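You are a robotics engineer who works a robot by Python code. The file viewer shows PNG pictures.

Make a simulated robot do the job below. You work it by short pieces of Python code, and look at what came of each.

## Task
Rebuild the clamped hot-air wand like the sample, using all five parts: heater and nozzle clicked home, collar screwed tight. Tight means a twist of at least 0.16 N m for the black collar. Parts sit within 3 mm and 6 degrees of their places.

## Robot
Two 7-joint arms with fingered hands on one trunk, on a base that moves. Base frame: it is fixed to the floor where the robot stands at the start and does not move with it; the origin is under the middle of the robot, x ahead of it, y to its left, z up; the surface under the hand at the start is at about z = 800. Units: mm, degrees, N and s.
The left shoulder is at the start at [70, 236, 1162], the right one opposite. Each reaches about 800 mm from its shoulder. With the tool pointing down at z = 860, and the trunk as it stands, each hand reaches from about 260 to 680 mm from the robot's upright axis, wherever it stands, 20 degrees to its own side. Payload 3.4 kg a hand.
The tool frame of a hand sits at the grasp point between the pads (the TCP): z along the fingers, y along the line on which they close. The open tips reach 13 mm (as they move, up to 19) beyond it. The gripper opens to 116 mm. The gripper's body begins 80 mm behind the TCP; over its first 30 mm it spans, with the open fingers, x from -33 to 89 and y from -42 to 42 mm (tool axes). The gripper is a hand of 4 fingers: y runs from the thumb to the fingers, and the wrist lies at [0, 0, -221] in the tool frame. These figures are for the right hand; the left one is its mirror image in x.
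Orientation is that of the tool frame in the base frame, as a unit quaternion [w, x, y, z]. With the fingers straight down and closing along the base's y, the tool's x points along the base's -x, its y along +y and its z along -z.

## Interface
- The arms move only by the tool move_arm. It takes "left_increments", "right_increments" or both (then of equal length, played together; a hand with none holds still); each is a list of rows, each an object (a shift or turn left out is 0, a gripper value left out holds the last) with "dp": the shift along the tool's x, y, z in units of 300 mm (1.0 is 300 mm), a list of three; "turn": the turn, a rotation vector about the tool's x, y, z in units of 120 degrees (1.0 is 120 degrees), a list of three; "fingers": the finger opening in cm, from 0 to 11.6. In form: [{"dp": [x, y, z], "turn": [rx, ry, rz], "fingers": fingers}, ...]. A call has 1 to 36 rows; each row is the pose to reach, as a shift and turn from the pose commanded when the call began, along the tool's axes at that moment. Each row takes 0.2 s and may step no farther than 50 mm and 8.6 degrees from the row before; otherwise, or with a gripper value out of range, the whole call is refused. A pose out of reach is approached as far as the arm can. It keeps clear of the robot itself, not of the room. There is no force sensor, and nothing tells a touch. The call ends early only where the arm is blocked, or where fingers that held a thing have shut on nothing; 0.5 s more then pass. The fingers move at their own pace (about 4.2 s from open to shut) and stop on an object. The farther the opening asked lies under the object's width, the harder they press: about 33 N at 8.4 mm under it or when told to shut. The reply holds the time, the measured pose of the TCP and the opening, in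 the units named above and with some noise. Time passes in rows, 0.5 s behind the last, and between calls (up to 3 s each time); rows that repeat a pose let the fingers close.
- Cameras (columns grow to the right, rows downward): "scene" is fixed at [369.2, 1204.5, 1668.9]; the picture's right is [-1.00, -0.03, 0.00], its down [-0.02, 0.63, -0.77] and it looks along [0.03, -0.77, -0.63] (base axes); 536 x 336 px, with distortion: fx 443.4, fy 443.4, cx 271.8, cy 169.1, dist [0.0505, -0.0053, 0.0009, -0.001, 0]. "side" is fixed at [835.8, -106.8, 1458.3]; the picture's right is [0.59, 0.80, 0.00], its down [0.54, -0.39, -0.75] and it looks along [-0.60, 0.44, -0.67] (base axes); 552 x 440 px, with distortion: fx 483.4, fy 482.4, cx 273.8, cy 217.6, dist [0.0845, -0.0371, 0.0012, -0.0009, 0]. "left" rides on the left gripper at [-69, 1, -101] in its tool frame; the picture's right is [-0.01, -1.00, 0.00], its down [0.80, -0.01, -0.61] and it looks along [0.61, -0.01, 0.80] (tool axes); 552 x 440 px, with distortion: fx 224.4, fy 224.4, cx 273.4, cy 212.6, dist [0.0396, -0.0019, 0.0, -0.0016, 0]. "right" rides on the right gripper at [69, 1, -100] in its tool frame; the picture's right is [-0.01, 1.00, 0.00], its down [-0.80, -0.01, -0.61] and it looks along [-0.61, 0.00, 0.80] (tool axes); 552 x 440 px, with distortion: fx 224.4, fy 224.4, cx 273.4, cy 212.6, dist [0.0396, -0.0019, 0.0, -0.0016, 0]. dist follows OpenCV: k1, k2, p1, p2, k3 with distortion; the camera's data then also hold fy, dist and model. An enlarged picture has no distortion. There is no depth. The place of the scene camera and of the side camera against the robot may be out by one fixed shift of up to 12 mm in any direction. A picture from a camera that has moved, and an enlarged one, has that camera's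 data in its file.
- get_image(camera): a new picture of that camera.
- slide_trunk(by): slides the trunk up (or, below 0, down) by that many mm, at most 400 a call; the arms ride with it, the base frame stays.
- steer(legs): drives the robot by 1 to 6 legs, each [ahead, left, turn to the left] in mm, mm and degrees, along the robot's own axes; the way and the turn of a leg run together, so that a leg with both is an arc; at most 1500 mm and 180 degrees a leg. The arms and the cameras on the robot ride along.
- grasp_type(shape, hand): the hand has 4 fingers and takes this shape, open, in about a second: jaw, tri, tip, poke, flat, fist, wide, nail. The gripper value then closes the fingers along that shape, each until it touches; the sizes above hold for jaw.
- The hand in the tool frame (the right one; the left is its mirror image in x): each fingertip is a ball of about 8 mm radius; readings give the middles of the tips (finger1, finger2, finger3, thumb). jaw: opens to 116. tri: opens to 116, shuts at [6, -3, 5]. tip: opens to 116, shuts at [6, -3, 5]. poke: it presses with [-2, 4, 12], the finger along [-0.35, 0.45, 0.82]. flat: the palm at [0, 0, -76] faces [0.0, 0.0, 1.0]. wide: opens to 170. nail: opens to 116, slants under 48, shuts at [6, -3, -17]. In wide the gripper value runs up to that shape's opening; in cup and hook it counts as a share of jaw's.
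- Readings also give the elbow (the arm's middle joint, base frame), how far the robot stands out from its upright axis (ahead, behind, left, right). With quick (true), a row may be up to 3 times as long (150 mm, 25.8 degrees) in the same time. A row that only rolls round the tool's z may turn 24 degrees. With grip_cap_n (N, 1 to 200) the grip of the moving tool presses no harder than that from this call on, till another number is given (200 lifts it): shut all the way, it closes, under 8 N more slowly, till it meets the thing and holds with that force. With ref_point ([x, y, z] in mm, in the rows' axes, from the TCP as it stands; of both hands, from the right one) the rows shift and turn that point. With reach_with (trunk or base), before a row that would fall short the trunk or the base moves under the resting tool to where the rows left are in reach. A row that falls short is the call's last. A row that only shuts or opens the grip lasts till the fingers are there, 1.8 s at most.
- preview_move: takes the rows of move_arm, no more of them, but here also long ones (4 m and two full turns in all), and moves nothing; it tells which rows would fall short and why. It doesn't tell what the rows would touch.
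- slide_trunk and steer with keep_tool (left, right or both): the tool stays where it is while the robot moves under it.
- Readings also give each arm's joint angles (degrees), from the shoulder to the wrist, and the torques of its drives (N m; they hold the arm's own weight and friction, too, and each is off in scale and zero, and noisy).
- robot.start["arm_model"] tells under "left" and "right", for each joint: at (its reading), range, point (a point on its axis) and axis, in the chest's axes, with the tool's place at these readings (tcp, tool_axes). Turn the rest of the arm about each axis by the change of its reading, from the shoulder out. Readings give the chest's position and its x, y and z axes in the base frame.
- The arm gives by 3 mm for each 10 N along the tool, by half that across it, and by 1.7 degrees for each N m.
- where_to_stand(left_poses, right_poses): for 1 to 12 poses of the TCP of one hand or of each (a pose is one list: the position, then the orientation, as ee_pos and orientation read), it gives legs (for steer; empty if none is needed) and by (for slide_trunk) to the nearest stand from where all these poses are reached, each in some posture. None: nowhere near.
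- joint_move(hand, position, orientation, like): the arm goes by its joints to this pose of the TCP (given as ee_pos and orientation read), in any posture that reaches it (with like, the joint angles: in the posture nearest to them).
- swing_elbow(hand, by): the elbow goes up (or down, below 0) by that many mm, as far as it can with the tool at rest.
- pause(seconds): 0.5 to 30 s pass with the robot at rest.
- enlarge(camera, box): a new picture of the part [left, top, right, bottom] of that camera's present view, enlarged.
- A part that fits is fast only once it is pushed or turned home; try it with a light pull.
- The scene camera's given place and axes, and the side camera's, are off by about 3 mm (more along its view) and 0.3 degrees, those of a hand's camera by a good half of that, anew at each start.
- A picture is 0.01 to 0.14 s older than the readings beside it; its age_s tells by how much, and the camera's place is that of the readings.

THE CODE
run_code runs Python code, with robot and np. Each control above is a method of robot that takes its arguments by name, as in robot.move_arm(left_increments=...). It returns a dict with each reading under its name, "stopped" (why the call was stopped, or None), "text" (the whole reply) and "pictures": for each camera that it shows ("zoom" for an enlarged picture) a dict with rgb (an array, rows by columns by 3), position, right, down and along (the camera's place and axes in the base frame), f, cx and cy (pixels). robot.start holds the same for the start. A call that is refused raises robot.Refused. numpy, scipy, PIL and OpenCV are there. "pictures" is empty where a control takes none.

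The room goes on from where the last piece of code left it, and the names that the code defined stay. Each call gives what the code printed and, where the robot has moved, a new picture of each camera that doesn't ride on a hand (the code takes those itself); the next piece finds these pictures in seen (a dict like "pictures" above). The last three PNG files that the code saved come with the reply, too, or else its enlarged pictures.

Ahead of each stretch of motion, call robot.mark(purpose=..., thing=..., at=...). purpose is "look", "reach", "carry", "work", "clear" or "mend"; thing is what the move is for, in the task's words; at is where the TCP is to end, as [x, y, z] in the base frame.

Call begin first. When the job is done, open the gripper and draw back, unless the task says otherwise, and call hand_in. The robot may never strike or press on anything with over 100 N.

Request:
begin()

```text
The code runs in /workdir/runs/start0.
time: 0.0
left_ee_pos: [331.9, 464.5, 1140.5]
left_orientation: [0.0, 0.0, 1.0, 0.0]
left_opening: 115.8
left_shape: jaw
left_fingertips: [[-18.4, 66.0, 5.9], [19.1, 66.1, 5.1], [19.1, -65.4, 4.6], [-18.9, -66.2, 4.8]]
left_joint angles: [28.9, 117.5, -10.4, 105.0, -60.8, 102.7, -81.2]
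left_joint torques: [3.6, 8.29, 5.22, -2.56, -0.04, -0.13, -0.01]
left_elbow: [40.0, 479.0, 1283.1]
right_ee_pos: [405.1, 73.0, 1033.4]
right_orientation: [0.001, -0.001, 1.0, -0.001]
right_opening: 115.9
right_shape: jaw
right_fingertips: [[18.4, 66.5, 5.2], [-18.6, 65.8, 4.8], [-19.2, -66.0, 4.9], [19.2, -66.0, 5.3]]
right_joint angles: [84.0, -0.7, -67.1, 85.8, 81.6, -112.2, -6.4]
right_joint torques: [9.29, -0.38, 8.14, 0.55, -0.02, 0.12, 0.07]
right_elbow: [346.1, -204.3, 1143.2]
trunk travel left (down, up): [-669.0, 271.0]
robot x, y, heading: [1.1, 1.8, -0.1]
stands out: [444.0, 263.0, 550.0, 295.0]
chest position: [1.9, 1.5, 1161.8]
chest axes: [[1.0, 0.0, -0.0021], [0.0, 1.0, -0.0019], [0.0021, 0.0019, 1.0]]
at 0 s; pictures: scene, side
```

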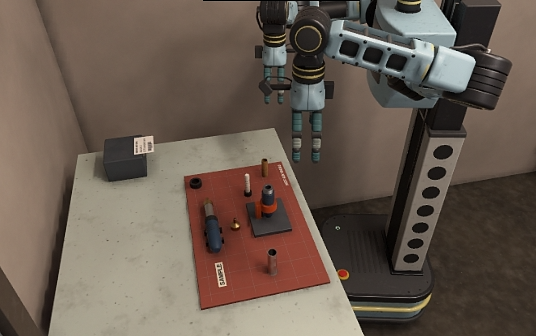

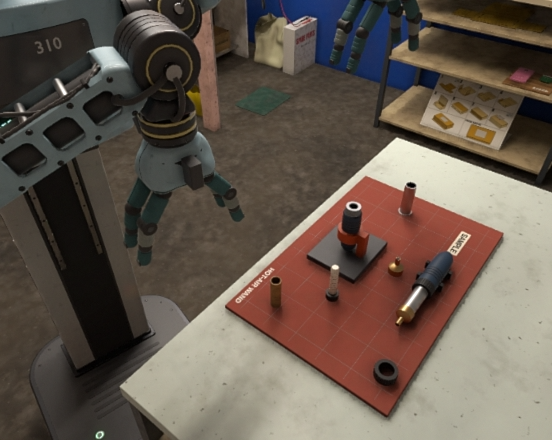

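```python
from PIL import Image
import cv2, json
def save(p,name):
    Image.fromarray(p['rgb']).save(name)
print(robot.start.keys())
print(robot.start['arm_model'])
for k,v in robot.start['pictures'].items():
    print(k,{a:b for a,b in v.items() if a!='rgb'})
r=robot.enlarge(camera='side',box=[290,170,430,290]); save(r['pictures']['zoom'],'a.png')
print({a:b for a,b in r['pictures']['zoom'].items() if a!='rgb'}, r['pictures']['zoom']['rgb'].shape)
r=robot.enlarge(camera='side',box=[360,225,500,345]); save(r['pictures']['zoom'],'b.png')
r=robot.enlarge(camera='scene',box=[180,150,320,290]); save(r['pictures']['zoom'],'c.png')
```

```text
dict_keys(['stopped', 'text', 'time', 'left_ee_pos', 'left_orientation', 'left_opening', 'left_shape', 'left_fingertips', 'left_joint angles', 'left_joint torques', 'left_elbow', 'right_ee_pos', 'right_orientation', 'right_opening', 'right_shape', 'right_fingertips', 'right_joint angles', 'right_joint torques', 'right_elbow', 'trunk travel left (down, up)', 'robot x, y, heading', 'stands out', 'chest position', 'chest axes', 'pictures', 'arm_model'])
{'left': {'at': [28.93, 117.47, -10.37, 105.01, -60.79, 102.66, -81.2], 'range': [[-66.0, 170.0], [-23.0, 147.0], [-147.0, 147.0], [2.0, 144.0], [-164.0, 164.0], [-115.0, 115.0], [-172.0, 172.0]], 'point': [[67.6, 167.0, 0.5], [67.6, 233.9, 0.7], [49.2, 306.7, 33.9], [33.2, 478.7, 121.1], [127.5, 489.3, 156.4], [326.3, 458.3, 202.2], [326.5, 458.5, 147.2]], 'axis': [[0.0, -1.0, -0.0019], [0.8742, -0.0009, 0.4856], [0.2241, -0.8865, -0.405], [0.2665, 0.4554, -0.8495], [-0.9635, 0.1501, -0.2218], [0.1531, 0.9882, 0.0034], [-0.0032, -0.0029, 1.0]], 'slides': [False, False, False, False, False, False, False], 'tcp': [327.1, 459.0, -19.2], 'tool_axes': [[-1.0, 0.0001, -0.0032], [0.0001, 1.0, 0.0029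], [0.0032, 0.0029, -1.0]]}, 'right': {'at': [83.98, -0.71, -67.1, 85.76, 81.63, -112.24, -6.43], 'range': [[-66.0, 170.0], [-23.0, 147.0], [-147.0, 147.0], [2.0, 144.0], [-164.0, 164.0], [-115.0, 115.0], [-172.0, 172.0]], 'point': [[67.6, -171.4, -0.1], [67.6, -238.3, -0.2], [149.2, -237.2, -8.6], [340.4, -208.4, -17.1], [378.7, -120.8, 16.1], [399.8, 68.8, 94.8], [400.0, 69.0, 39.8]], 'axis': [[0.0, -1.0, -0.0019], [-0.1027, 0.0019, -0.9947], [0.9946, 0.0126, -0.1027], [0.0994, -0.3907, 0.9151], [0.1021, 0.9188, 0.3812], [0.9937, -0.1118, 0.0034], [0.0037, 0.0025, -1.0]], 'slides': [False, False, False, False, False, False, False], 'tcp': [400.6, 69.4, -126.6], 'tool_axes': [[-1.0, -0.0002, -0.0037], [-0.0002, 1.0, 0.0025], [0.0037, 0.0025, -1.0]]}}
scene {'position': array([ 369.2, 1204.5, 1668.9]), 'right': array([-0.9994, -0.0334,  0.    ]), 'down': array([-0.0212,  0.633 , -0.7739]), 'along': array([ 0.0259, -0.7734, -0.6333]), 'f': 443.4, 'cx': 271.8, 'cy': 169.1, 'fy': 443.4, 'dist': array([ 0.0505, -0.0053,  0.0009, -0.001 ,  0.    ]), 'model': 'radial', 'age_s': 0.077}
right {'position': array([ 336. ,   75.9, 1135.7]), 'right': array([ 0.008 ,  1.    , -0.0019]), 'down': array([ 0.7961, -0.0053,  0.6052]), 'along': array([ 0.6051, -0.0064, -0.7961]), 'f': 224.4, 'cx': 273.4, 'cy': 212.6, 'fy': 224.4, 'dist': array([ 0.0396, -0.0019,  0.    , -0.0016,  0.    ]), 'model': 'radial', 'age_s': 0.046}
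left {'position': array([ 400.1,  464.4, 1240.6]), 'right': array([ 9.2e-03, -1.0e+00,  9.0e-04]), 'down': array([-0.7936, -0.0068,  0.6085]), 'along': array([-0.6085, -0.0063, -0.7936]), 'f': 224.4, 'cx': 273.4, 'cy': 212.6, 'fy': 224.4, 'dist': array([ 0.0396, -0.0019,  0.    , -0.0016,  0.    ]), 'model': 'radial', 'age_s': 0.043}
side {'position': array([ 835.8, -106.8, 1458.3]), 'right': array([0.5935, 0.8049, 0.    ]), 'down': array([ 0.5355, -0.3949, -0.7465]), 'along': array([-0.6009,  0.443 , -0.6653]), 'f': 483.4, 'cx': 273.8, 'cy': 217.6, 'fy': 482.4, 'dist': array([ 0.0845, -0.0371,  0.0012, -0.0009,  0.    ]), 'model': 'radial', 'age_s': 0.067}
{'position': array([ 835.8, -106.8, 1458.3]), 'right': array([0.5935, 0.8049, 0.    ]), 'down': array([ 0.5355, -0.3949, -0.7465]), 'along': array([-0.6009,  0.443 , -0.6653]), 'f': 1783.3, 'cx': -39.9, 'cy': 175.7, 'age_s': 0.067} (443, 552, 3)
at 0 s; pictures: a.png, b.png, c.png
```

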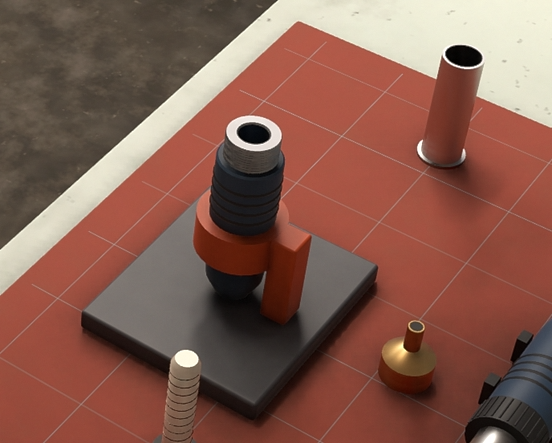

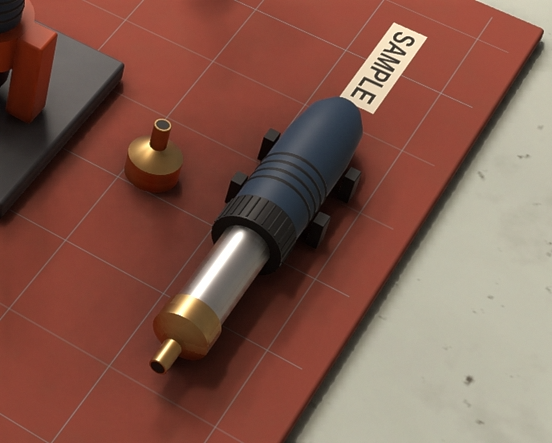

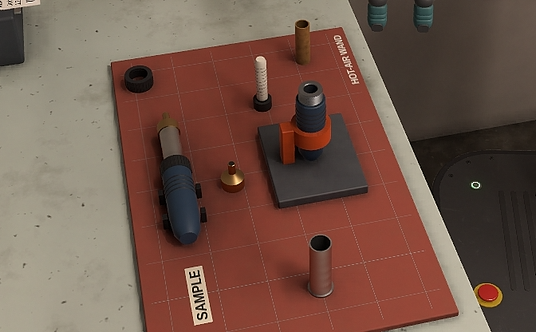

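```python
Z={}
def zoom(cam,cx,cy,w=46,h=None,name=None):
    if h is None: h=w*(440/552 if cam!='scene' else 336/536)
    r=robot.enlarge(camera=cam,box=[int(round(cx-w)),int(round(cy-h)),int(round(cx+w)),int(round(cy+h))])
    p=r['pictures']['zoom']
    if name: Z[name]=p
    return p
def montage(ps,name,cols=2,scale=1):
    ims=[p['rgb'] if isinstance(p,dict) else p for p in ps]
    H=max(i.shape[0] for i in ims);W=max(i.shape[1] for i in ims)
    rows=(len(ims)+cols-1)//cols
    M=np.zeros((H*rows,W*cols,3),np.uint8)
    for k,i in enumerate(ims):
        M[(k//cols)*H:(k//cols)*H+i.shape[0],(k%cols)*W:(k%cols)*W+i.shape[1]]=i
    if scale!=1: M=cv2.resize(M,None,fx=scale,fy=scale,interpolation=cv2.INTER_CUBIC)
    Image.fromarray(M).save(name)
sd={'handle':(352,225),'heater':(333,284),'sleeve':(276,291),'tube':(408,198),'collar':(385,372),'nozzle':(396,266)}
sc={'handle':(268,202),'heater':(247,185),'sleeve':(265,168),'tube':(272,262),'collar':(196,183),'nozzle':(236,225)}
for k in sd:
    zoom('side',*sd[k],w=44,name='sd_'+k); zoom('scene',*sc[k],w=44,name='sc_'+k)
montage([Z['sd_'+k] for k in sd],'a.png',3)
montage([Z['sc_'+k] for k in sd],'b.png',3)
p=zoom('scene',145,145,w=30)
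montage([robot.start['pictures']['right'],robot.start['pictures']['left'],p],'c.png',3)
```

```text
at 0 s; pictures: a.png, b.png, c.png
```

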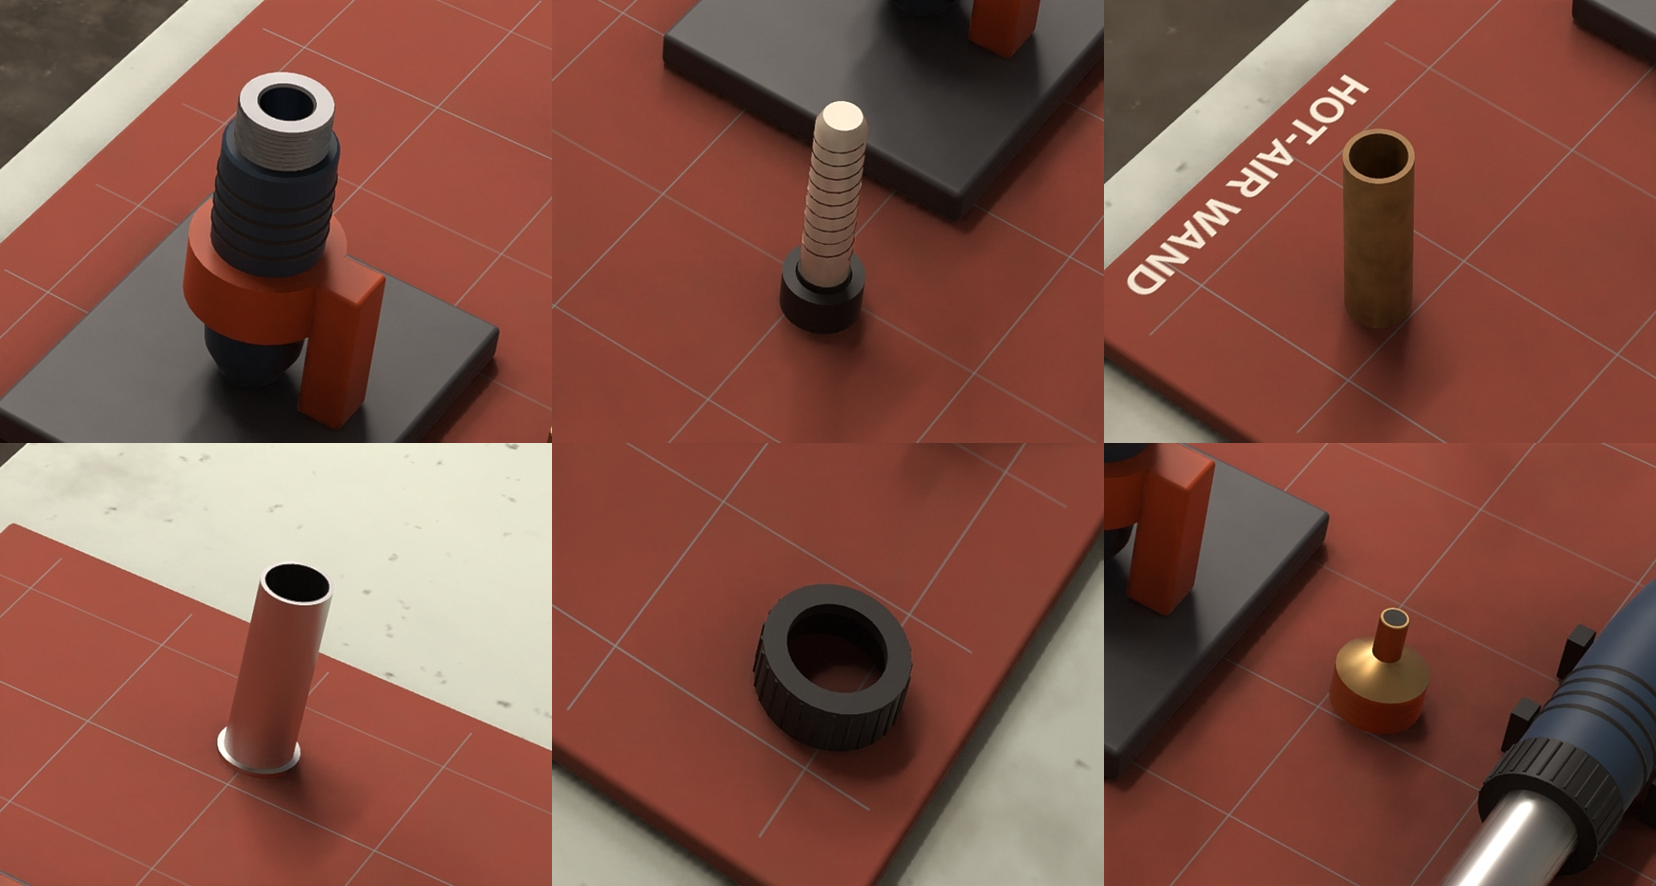

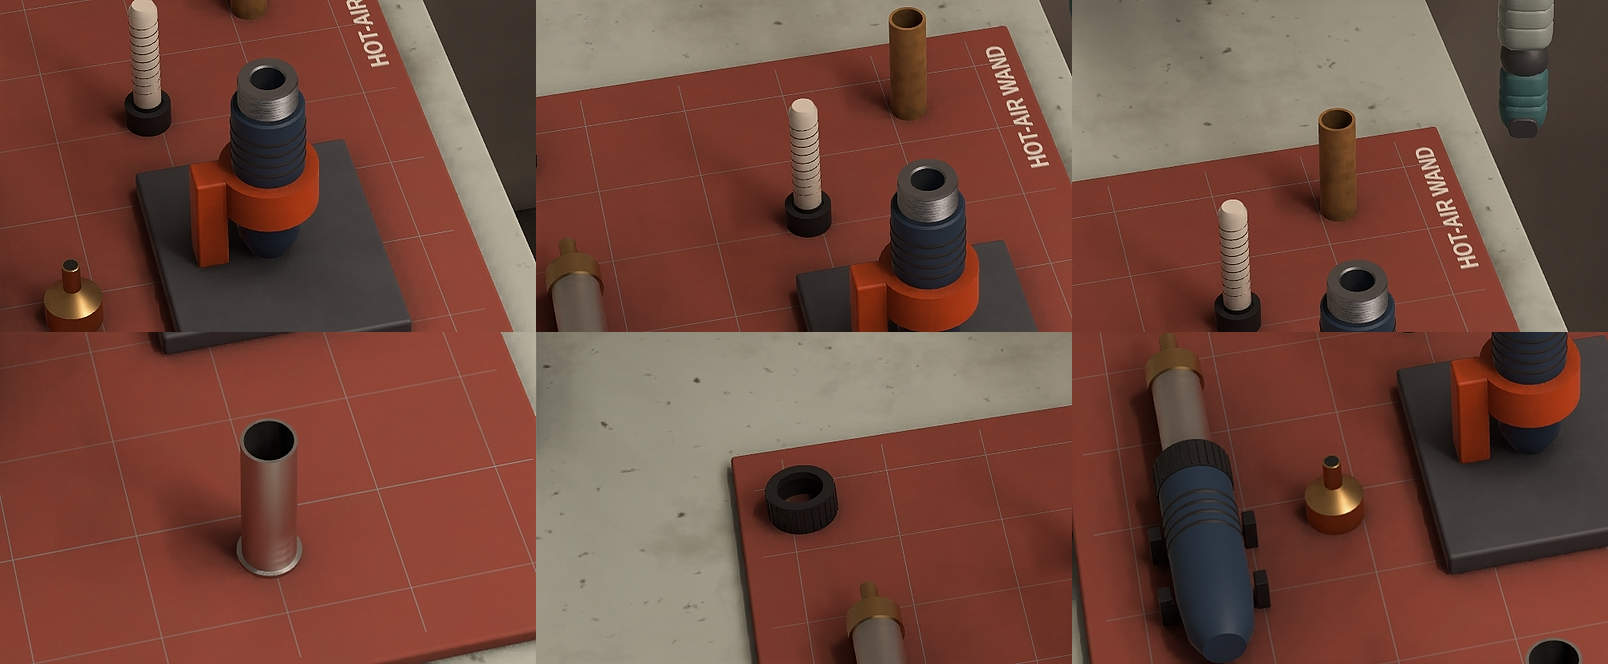

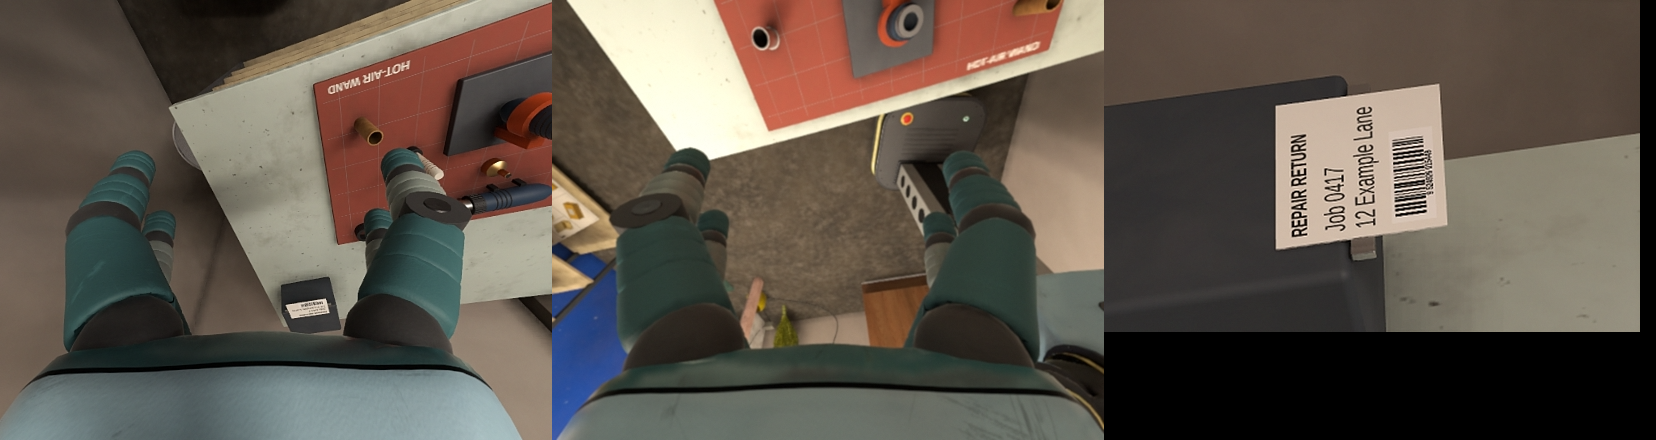

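```python
np.set_printoptions(precision=2,suppress=True,linewidth=160)
def ray(p,u,v):
    x=(u-p['cx'])/p['f']; y=(v-p['cy'])/p.get('fy',p['f'])
    if p.get('dist') is not None:
        xy=cv2.undistortPoints(np.array([[[x,y]]],float),np.eye(3),np.array(p['dist'],float))[0,0]; x,y=xy
    d=np.array(p['along'])+x*np.array(p['right'])+y*np.array(p['down'])
    return np.array(p['position'],float),d/np.linalg.norm(d)
def proj(p,P):
    P=np.atleast_2d(P)-np.array(p['position'])
    M=np.array([p['right'],p['down'],p['along']]).T
    c=np.linalg.solve(M,P.T).T
    x=c[:,0]/c[:,2];y=c[:,1]/c[:,2]
    if p.get('dist') is not None:
        k1,k2,p1,p2,k3=p['dist'];r2=x*x+y*y;f=1+k1*r2+k2*r2**2+k3*r2**3
        x,y=x*f+2*p1*x*y+p2*(r2+2*x*x),y*f+p1*(r2+2*y*y)+2*p2*x*y
    return np.c_[p['cx']+p['f']*x,p['cy']+p.get('fy',p['f'])*y]
def tri(rays):
    A=np.zeros((3,3));b=np.zeros(3)
    for o,d in rays:
        M=np.eye(3)-np.outer(d,d);A+=M;b+=M@o
    X=np.linalg.solve(A,b)
    return X,[round(float(np.linalg.norm(np.cross(X-o,d))),2) for o,d in rays]
def onz(p,u,v,z):
    o,d=ray(p,u,v);return o+d*(z-o[2])/d[2]
pts={'handle':((287,102),(267.5,77)),'heater':((843.5-552,116),(803.5-536,108)),'sleeve':((1378.5-1104,156),(1337-1072,119.5)),'tube':((296,583-443),(268.5,440-332)),'collar':((837-552,649-443),(801-536,487-332)),'nozzle':((1395-1104,618-443),(1332-1072,461-332))}
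for k,(a,b) in pts.items():
    print(k,tri([ray(Z['sd_'+k],*a),ray(Z['sc_'+k],*b)]))
zoom('right',400,140,w=60,name='r1');zoom('right',490,130,w=60,name='r2');zoom('right',370,220,w=60,name='r3')
zoom('left',215,48,w=60,name='l1');zoom('left',350,48,w=60,name='l2');zoom('left',470,48,w=60,name='l3')
montage([Z[k] for k in ['r1','r2','r3','l1','l2','l3']],'a.png',3)
```

```text
handle (array([409.37, 372.79, 927.46]), [2.99, 2.99])
heater (array([470.56, 281.23, 887.52]), [2.97, 2.97])
sleeve (array([426.72, 195.62, 873.58]), [3.08, 3.08])
tube (array([393.37, 544.52, 882.92]), [3.05, 3.05])
collar (array([624.13, 245.53, 831.3 ]), [3.56, 3.56])
nozzle (array([494.08, 408.33, 848.11]), [3.38, 3.38])
at 0 s; pictures: a.png
```

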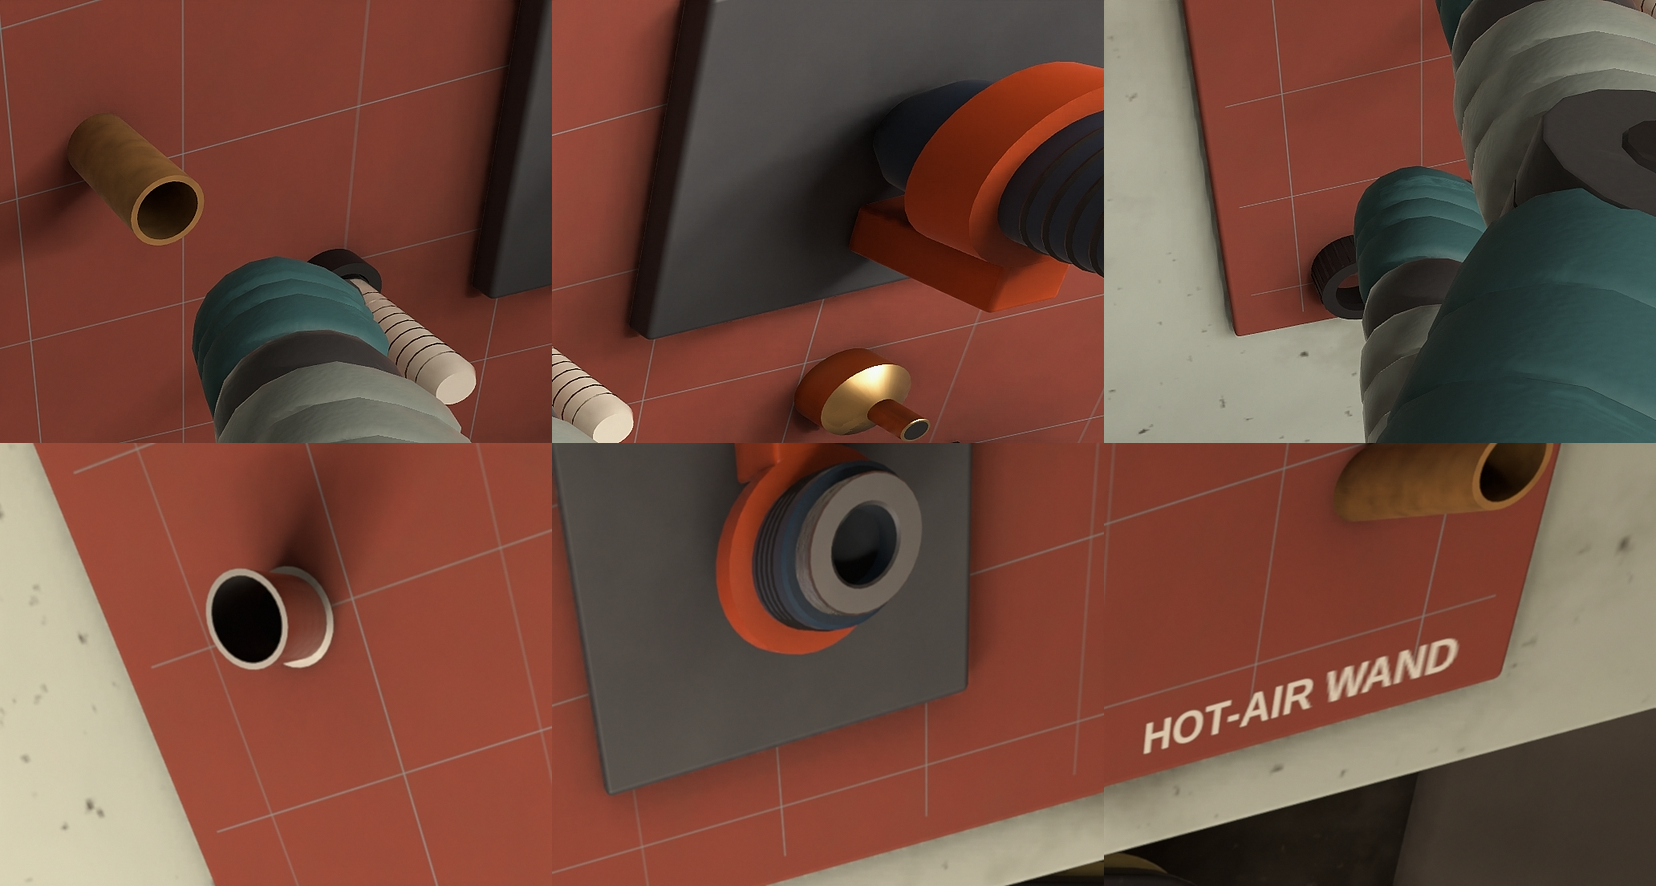

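```python
zoom('side',185,215,w=70,name='f1');zoom('side',375,40,w=55,h=40,name='f2');zoom('scene',305,130,w=65,name='f3')
zoom('scene',272,80,w=50,name='f4');zoom('right',130,220,w=100,name='f5');zoom('side',230,205,w=30,name='f6')
montage([Z[k] for k in ['f1','f2','f3','f4','f5','f6']],'a.png',3)
zoom('side',333,293,w=16,name='h1');zoom('scene',248,191,w=16,name='h2');zoom('right',415,153,w=20,name='h3')
g=lambda p:(255*(p['rgb']/255.)**0.5).astype(np.uint8)
montage([g(Z[k]) for k in ['h1','h2','h3']],'b.png',3)
print([m for m in dir(robot) if not m.startswith('_')])
```

```text
['Refused', 'start']
at 0 s; pictures: a.png, b.png
```

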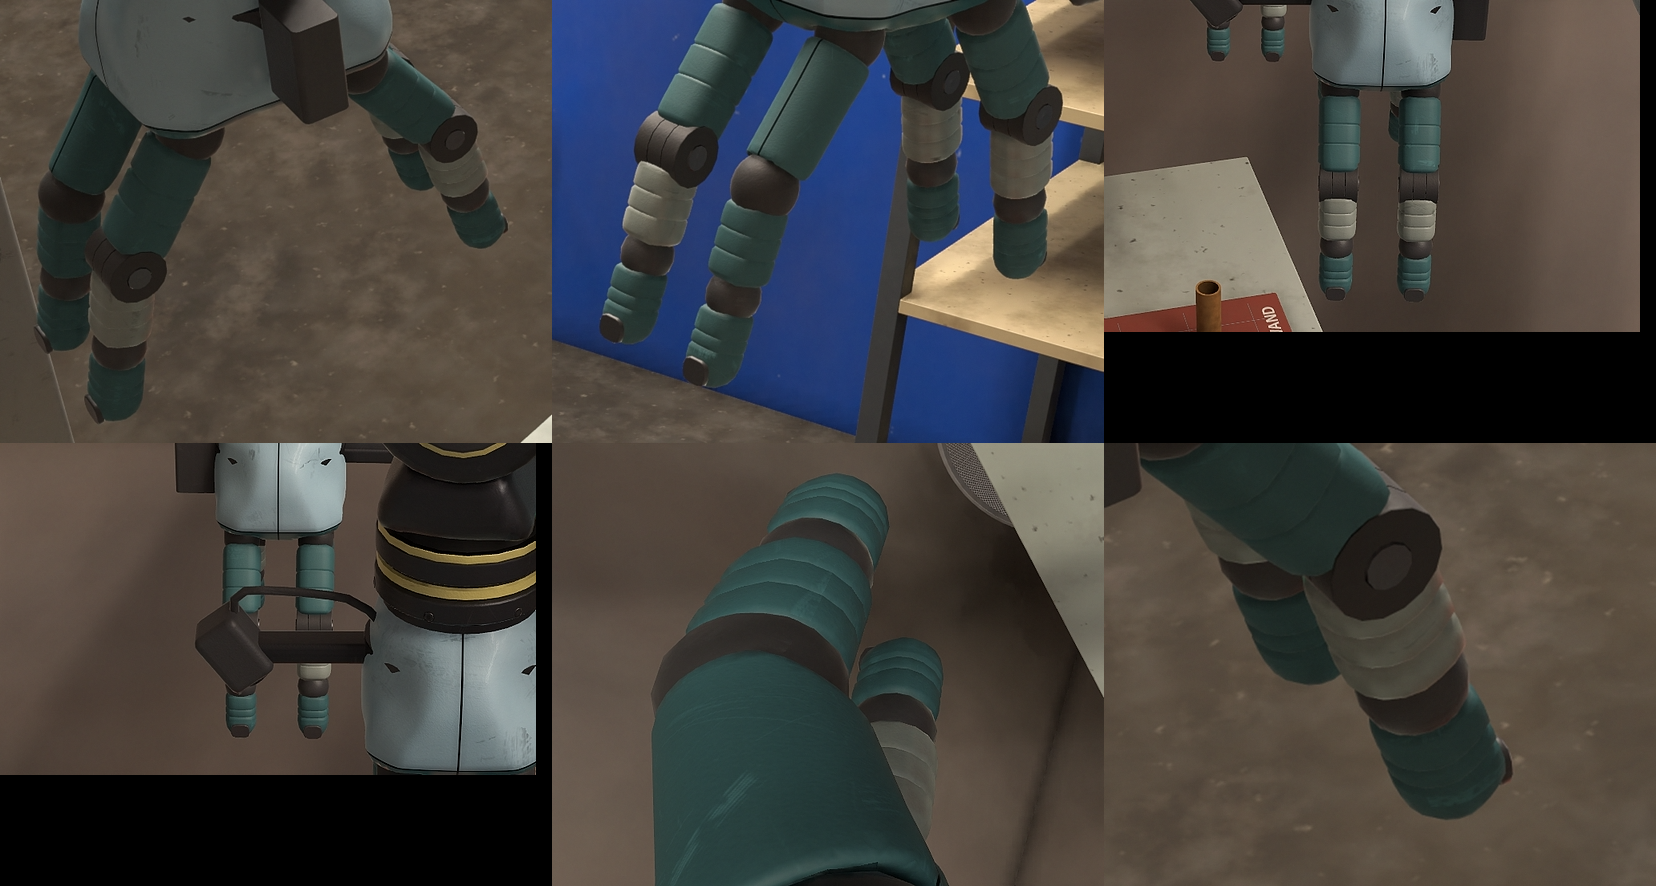

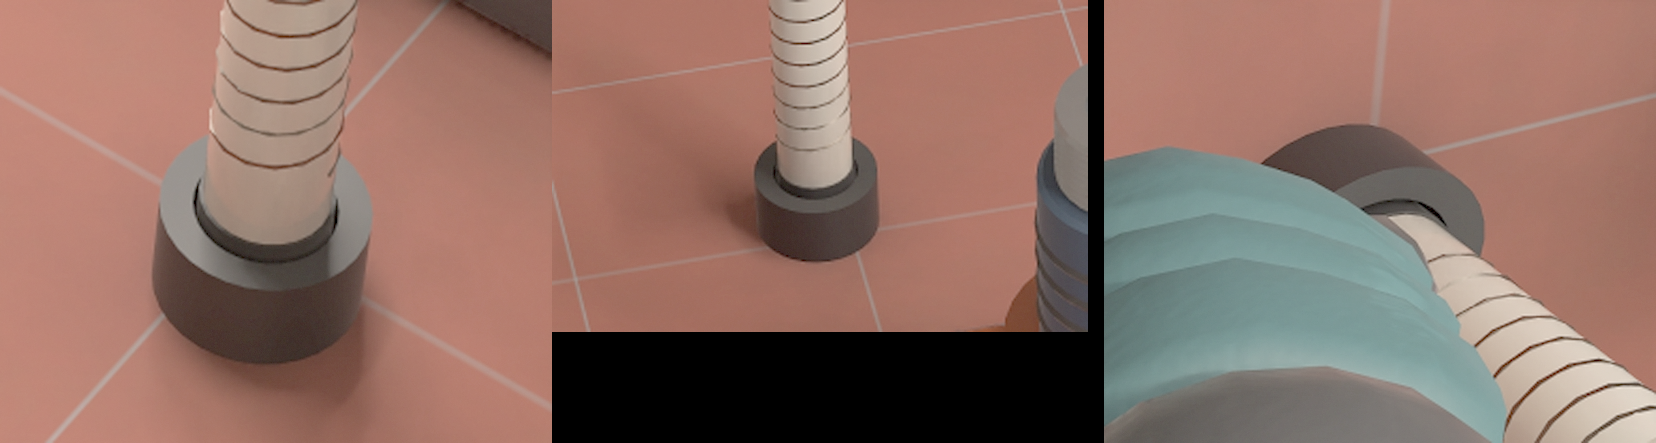

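```python
for i in range(4):
    r=robot.get_image(camera='left')
    p=r['pictures']['left']
    print(r.get('time'),r.get('left_ee_pos'),r.get('left_orientation'),p['position'],p['along']*1000,r.get('left_joint torques'))
print(r['text'])
for k in ['r1','r2','r3','l1','l2','l3']: print(Z[k]['position'],Z[k]['along']*1000,Z[k]['f'])
r=robot.preview_move(left_increments=[{'dp':[0,0,0.01]}]);print(r['text'])
```

```text
None None None [ 400.1  464.4 1240.6] [-608.5   -6.3 -793.6] None
None None None [ 400.1  464.4 1240.6] [-608.5   -6.3 -793.6] None
None None None [ 400.1  464.4 1240.6] [-608.5   -6.3 -793.6] None
None None None [ 400.1  464.4 1240.6] [-608.5   -6.3 -793.6] None
taken
[ 336.    75.9 1135.7] [ 605.1   -6.4 -796.1] 1046.6
[ 336.    75.9 1135.7] [ 605.1   -6.4 -796.1] 1056.5
[ 336.    75.9 1135.7] [ 605.1   -6.4 -796.1] 1037.9
[ 400.1  464.4 1240.6] [-608.5   -6.3 -793.6] 1053.9
[ 400.1  464.4 1240.6] [-608.5   -6.3 -793.6] 1053.9
[ 400.1  464.4 1240.6] [-608.5   -6.3 -793.6] 1069.3
every row is in reach
left fingertips at the last pose, as now bent (base frame): [[350.0, 528.0, 1132.0], [312.0, 528.0, 1132.0], [312.0, 396.0, 1132.0], [350.0, 396.0, 1132.0]]
at 0 s; pictures: scene, side
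```

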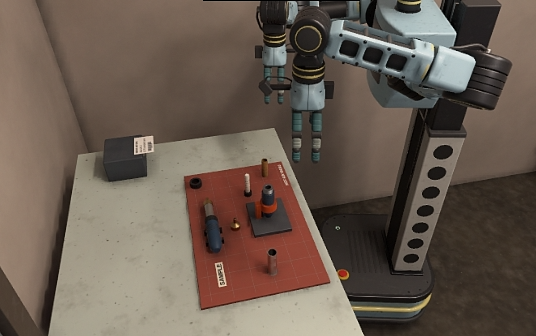

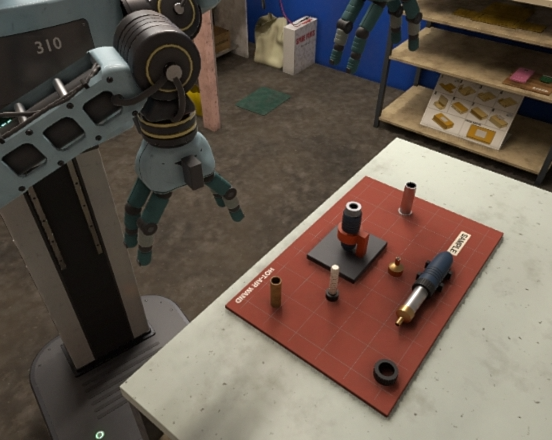

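```python
T={'side':[],'scene':[],'left':[],'right':[]}
for cx in range(265,510,75):
    for cy in range(205,420,60):
        T['side'].append(zoom('side',cx,cy,w=46))
for cx in range(220,340,75):
    for cy in range(180,310,48):
        T['scene'].append(zoom('scene',cx,cy,w=46))
T['scene'].append(zoom('scene',240,295,w=46))
for cx in range(210,520,95):
    for cy in (48,100):
        T['left'].append(zoom('left',min(cx,492),cy,w=60))
for cx in (370,430,492):
    for cy in (60,130,200):
        T['right'].append(zoom('right',cx,cy,w=60))
def ortho(ps,z,x0=280,x1=700,y0=120,y1=680,s=1.5):
    xs=np.arange(x0,x1,1/s);ys=np.arange(y0,y1,1/s)
    X,Y=np.meshgrid(xs,ys);P=np.c_[X.ravel(),Y.ravel(),np.full(X.size,z)]
    out=np.zeros(X.shape+(3,),np.uint8)
    for p in ps:
        uv=proj(p,P).astype(np.float32);u=uv[:,0].reshape(X.shape);v=uv[:,1].reshape(X.shape)
        h,w=p['rgb'].shape[:2];m=(u>0)&(v>0)&(u<w-1)&(v<h-1)
        out[m]=cv2.remap(p['rgb'],u,v,cv2.INTER_LINEAR)[m]
    return out
O={k:ortho(T[k],806) for k in T}
montage([O['side'],O['scene']],'a.png');montage([O['left'],O['right']],'b.png')
```

```text
at 0 s; pictures: a.png, b.png
```

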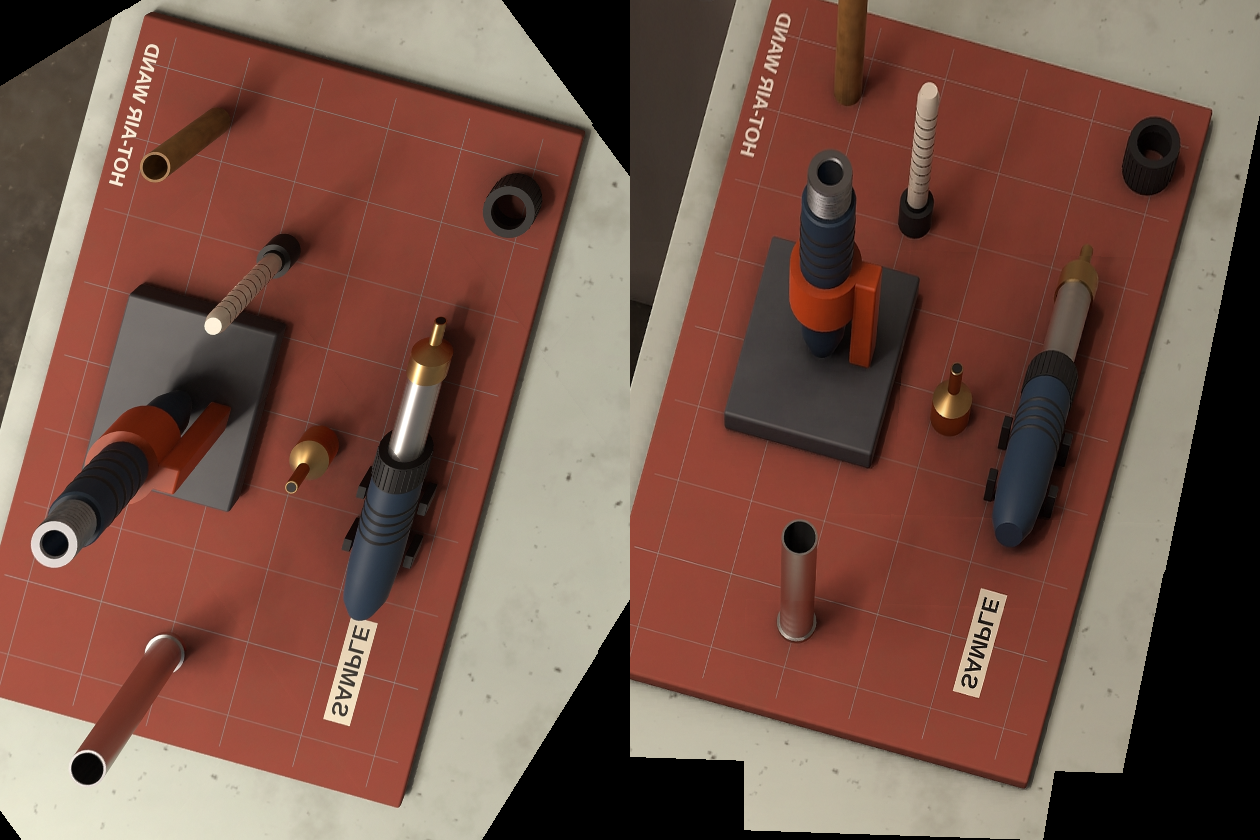

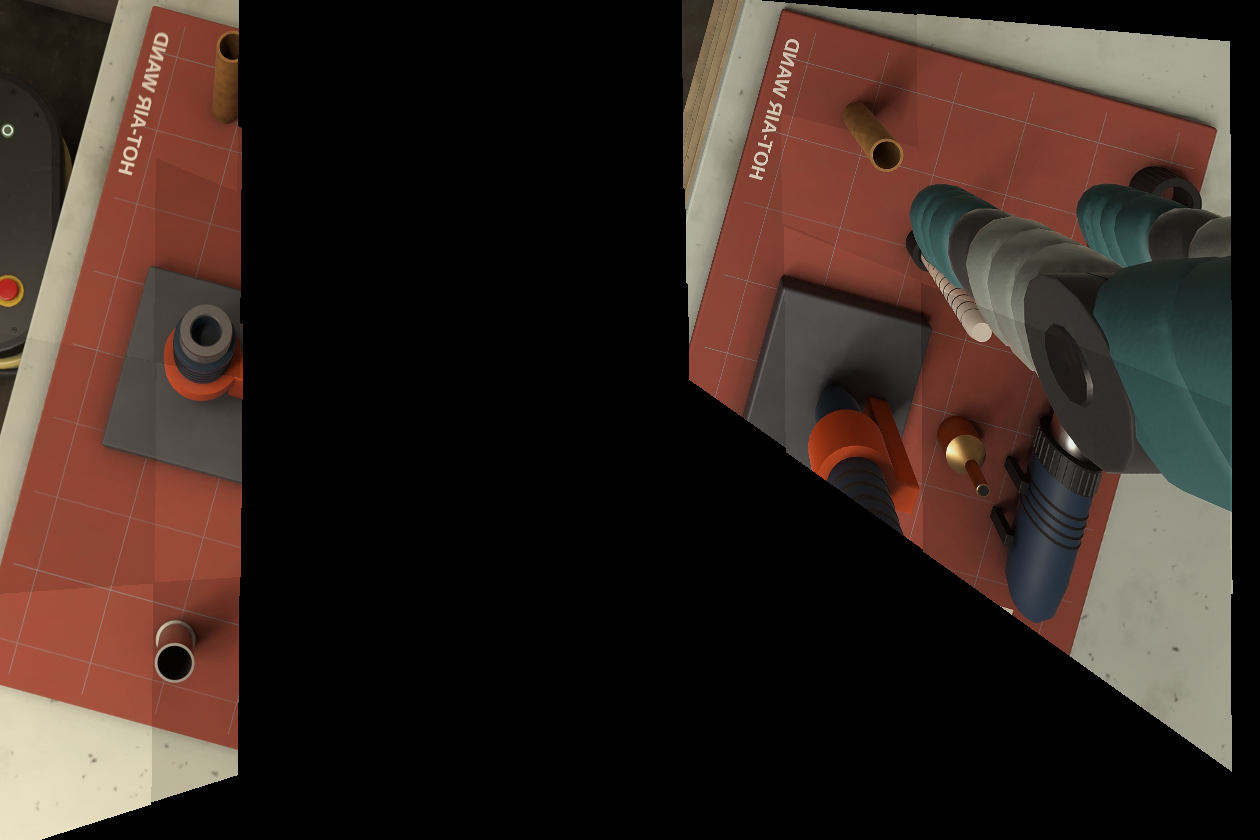

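```python
from scipy.ndimage import map_coordinates, gaussian_filter, gaussian_filter1d
from scipy.optimize import least_squares
from scipy.spatial.transform import Rotation as Rot
def onz_many(p,uv,z):
    x=(uv[:,0]-p['cx'])/p['f'];y=(uv[:,1]-p['cy'])/p['f']
    d=p['along'][None]+x[:,None]*p['right'][None]+y[:,None]*p['down'][None]
    return p['position'][None]+d*((z-p['position'][2])/d[:,2])[:,None]
G=[]
for i in range(6):
    for t in np.arange(-0.2,8.25,0.1):
        if abs(t-round(t))>0.15: G.append((i,t,0))
for j in range(9):
    for t in np.arange(-0.2,5.25,0.1):
        if abs(t-round(t))>0.15: G.append((t,j,1))
G=np.array(G)
def find_ridges(p,mapf,rng):
    # mapf: grid coords->3D ; returns (grid pt, kind, uv)
    im=p['rgb'].astype(float);g=gaussian_filter(im[...,1]+im[...,2],0.7);h,w=g.shape
    out=[]
    uv0=proj(p,mapf(G[:,:2]))
    front=(mapf(G[:,:2])-p['position'])@p['along']>0
    for (a,b,k),q,fr in zip(G,uv0,front):
        if not(fr and 15<q[0]<w-15 and 15<q[1]<h-15):continue
        n=np.array([1,0]) if k==0 else np.array([0,1]);t=n[::-1]
        ss=np.arange(-rng,rng+1e-6,0.05)/50
        pr=0
        for tt in (-.03,-.015,0,.015,.03):
            uv=proj(p,mapf(np.array([a,b])+ss[:,None]*n+tt*t));pr=pr+map_coordinates(g,[uv[:,1],uv[:,0]],order=1,mode='nearest')/5
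        uv=proj(p,mapf(np.array([a,b])+ss[:,None]*n))
        c=[im[int(np.clip(e[1],0,h-1)),int(np.clip(e[0],0,w-1))] for e in (uv[0],uv[-1])]
        if not all(1.6<x[0]/(x[1]+1)<3.0 and x[2]/(x[1]+1)>0.6 for x in c):continue
        d=gaussian_filter1d(pr,4)-gaussian_filter1d(pr,20);m=np.argmax(d)
        if d[m]>4 and 8<m<len(d)-8: out.append((a,b,k,*uv[m]))
    return np.array(out).reshape(-1,5)
org={'side':(168,68),'scene':(167,38),'left':(176,57),'right':(177,63)}
OBS={}
for cam in T:
    o=np.array(org[cam])/1.5+[280,120];th=np.radians(15);s=50.5
    H=np.array([s*np.cos(th),-s*np.sin(th),o[0],s*np.sin(th),s*np.cos(th),o[1],0,0])
    for rng in (8,4,2.5):
        def mapf(g,H=H):
            M=np.r_[H,1].reshape(3,3);q=np.c_[g,np.ones(len(g))]@M.T;return np.c_[q[:,:2]/q[:,2:],np.full(len(g),806.)]
        obs=[(p,find_ridges(p,mapf,rng)) for p in T[cam]]
        A=np.vstack([np.c_[o_[:,:3],onz_many(p,o_[:,3:],806)[:,:2]] for p,o_ in obs])
        def res(H):
            q=np.c_[A[:,3:],np.ones(len(A))]@np.linalg.inv(np.r_[H,1].reshape(3,3)).T;q=q[:,:2]/q[:,2:]
            return 50*np.where(A[:,2]==0,q[:,0]-A[:,0],q[:,1]-A[:,1])
        H=least_squares(res,H,loss='cauchy',f_scale=0.5,x_scale=[1,1,1,1,1,1,1e-3,1e-3]).x
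    OBS[cam]=obs;print(cam,len(A),np.median(abs(res(H))),H)
```

```text
side 710 0.04257882083883724 [ 48.77 -13.23 391.57  13.42  48.99 165.09  -0.     0.  ]
scene 658 0.049545138739448547 [ 48.98 -13.31 392.43  13.75  49.22 145.33   0.     0.  ]
left 344 0.046381668971218204 [ 49.07 -13.12 397.7   13.56  49.21 157.55   0.     0.  ]
right 422 0.045722062184086476 [ 48.77 -13.16 398.11  13.39  48.65 161.59   0.     0.  ]
at 0 s; pictures: none, as the robot has not moved
```

```python
def circ(C,r,n=72,ax=None,a=None):
    a=np.linspace(0,2*np.pi,n,endpoint=False) if a is None else a
    if ax is None: e1,e2=np.array([1.,0,0]),np.array([0,1.,0])
    else:
        e1=np.cross(ax,[0,1,0.]);e1/=np.linalg.norm(e1);e2=np.cross(ax,e1)
    return np.array(C)[None]+r*(np.cos(a)[:,None]*e1+np.sin(a)[:,None]*e2)
def fit_rim(p,uv,z,r,rngs=(1.0,0.6,0.5),fix_r=False,mask=None):
    im=gaussian_filter(p['rgb'].astype(float),(0.6,0.6,0));h,w=im.shape[:2]
    C=onz(p,*uv,z);a=np.linspace(0,2*np.pi,90,endpoint=False)
    if mask is not None: a=a[mask(np.degrees(a))]
    for rng in rngs:
        E=[]
        ss=np.arange(-rng,rng+1e-6,0.04)
        for t in a:
            P=C[None]+(r+ss)[:,None]*np.array([np.cos(t),np.sin(t),0]);q=proj(p,P)
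            if q.min()<1 or q[:,0].max()>w-2 or q[:,1].max()>h-2: continue
            pr=np.array([map_coordinates(im[...,c],[q[:,1],q[:,0]],order=1) for c in range(3)])
            gr=np.linalg.norm(gaussian_filter1d(pr,3,axis=1,order=1,mode='nearest'),axis=0);m=np.argmax(gr)
            if 1<m<len(ss)-2:E.append(P[m,:2])
        E=np.array(E)
        f=lambda x:np.linalg.norm(E-x[:2],axis=1)-(r if fix_r else x[2])
        x=least_squares(f,[C[0],C[1],r],loss='cauchy',f_scale=0.15).x
        e=np.median(abs(f(x)))
        C=np.array([x[0],x[1],z]);r=r if fix_r else x[2]
    return C,r,e
def draw(p,curves,scale=2,gamma=0.7):
    im=cv2.resize((255*(p['rgb']/255.)**gamma).astype(np.uint8),None,fx=scale,fy=scale,interpolation=cv2.INTER_CUBIC)
    for P in curves:
        q=(proj(p,P)+0.5)*scale-0.5
        for u,v in q:
            if 0<=u<im.shape[1]-1 and 0<=v<im.shape[0]-1: im[int(round(v)),int(round(u))]=(0,255,0)
    return im
zs={'handle':927.5,'heater':887.5,'sleeve':873.6,'tube':883,'collar':831,'nozzle':848}
r0={'handle':14.6,'heater':5.7,'sleeve':10.1,'tube':13,'collar':21,'nozzle':4.5}
RIM={k:[('side',Z['sd_'+k],pts[k][0]),('scene',Z['sc_'+k],pts[k][1])] for k in pts}
RIM['handle'].append(('left',Z['l2'],(865-552,543-443)));RIM['tube'].append(('left',Z['l1'],(247,619-443)))
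RIM['sleeve']+=[('right',Z['r1'],(167,207))];RIM['heater'].append(('right',Z['r1'],(456,386)));RIM['nozzle'].append(('right',Z['r2'],(916-552,430)))
RO={};ims=[]
for k in RIM:
    RO[k]=[]
    for cam,p,uv in RIM[k]:
        C,r,e=fit_rim(p,uv,zs[k],r0[k]);print(k,cam,C,round(r,2),round(e,2))
        RO[k].append((cam,p,proj(p,C)[0],r/(p['position'][2]-zs[k])))
        im=draw(p,[circ(C,r,120)],2);u,v=(proj(p,C)[0]*2).astype(int)
        im=np.pad(im,((170,170),(170,170),(0,0)));ims.append(im[v:v+340,u:u+340])
montage(ims,'a.png',5)
```

```text
handle side [413.21 372.33 927.5 ] 13.37 0.09
handle scene [406.96 371.22 927.5 ] 13.52 0.13
handle left [412.49 375.46 927.5 ] 14.94 0.24
heater side [473.43 281.62 887.5 ] 5.05 0.02
heater scene [468.46 278.61 887.5 ] 6.44 0.18
heater right [470.23 275.71 887.5 ] 4.87 0.05
sleeve side [429.99 196.12 873.6 ] 9.11 0.02
sleeve scene [424.5  192.59 873.6 ] 9.16 0.07
sleeve right [426.35 192.33 873.6 ] 9.71 0.22
tube side [396.8  544.58 883.  ] 11.47 0.04
tube scene [390.81 542.88 883.  ] 11.55 0.04
tube left [397.49 544.15 883.  ] 13.1 0.19
collar side [627.36 246.54 831.  ] 20.65 0.23
collar scene [621.1  243.24 831.  ] 20.75 0.21
nozzle side [497.27 409.08 848.  ] 3.86 0.05
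nozzle scene [491.38 406.84 848.  ] 3.72 0.14
nozzle right [492.26 399.16 848.  ] 3.69 0.08
at 0 s; pictures: a.png
```

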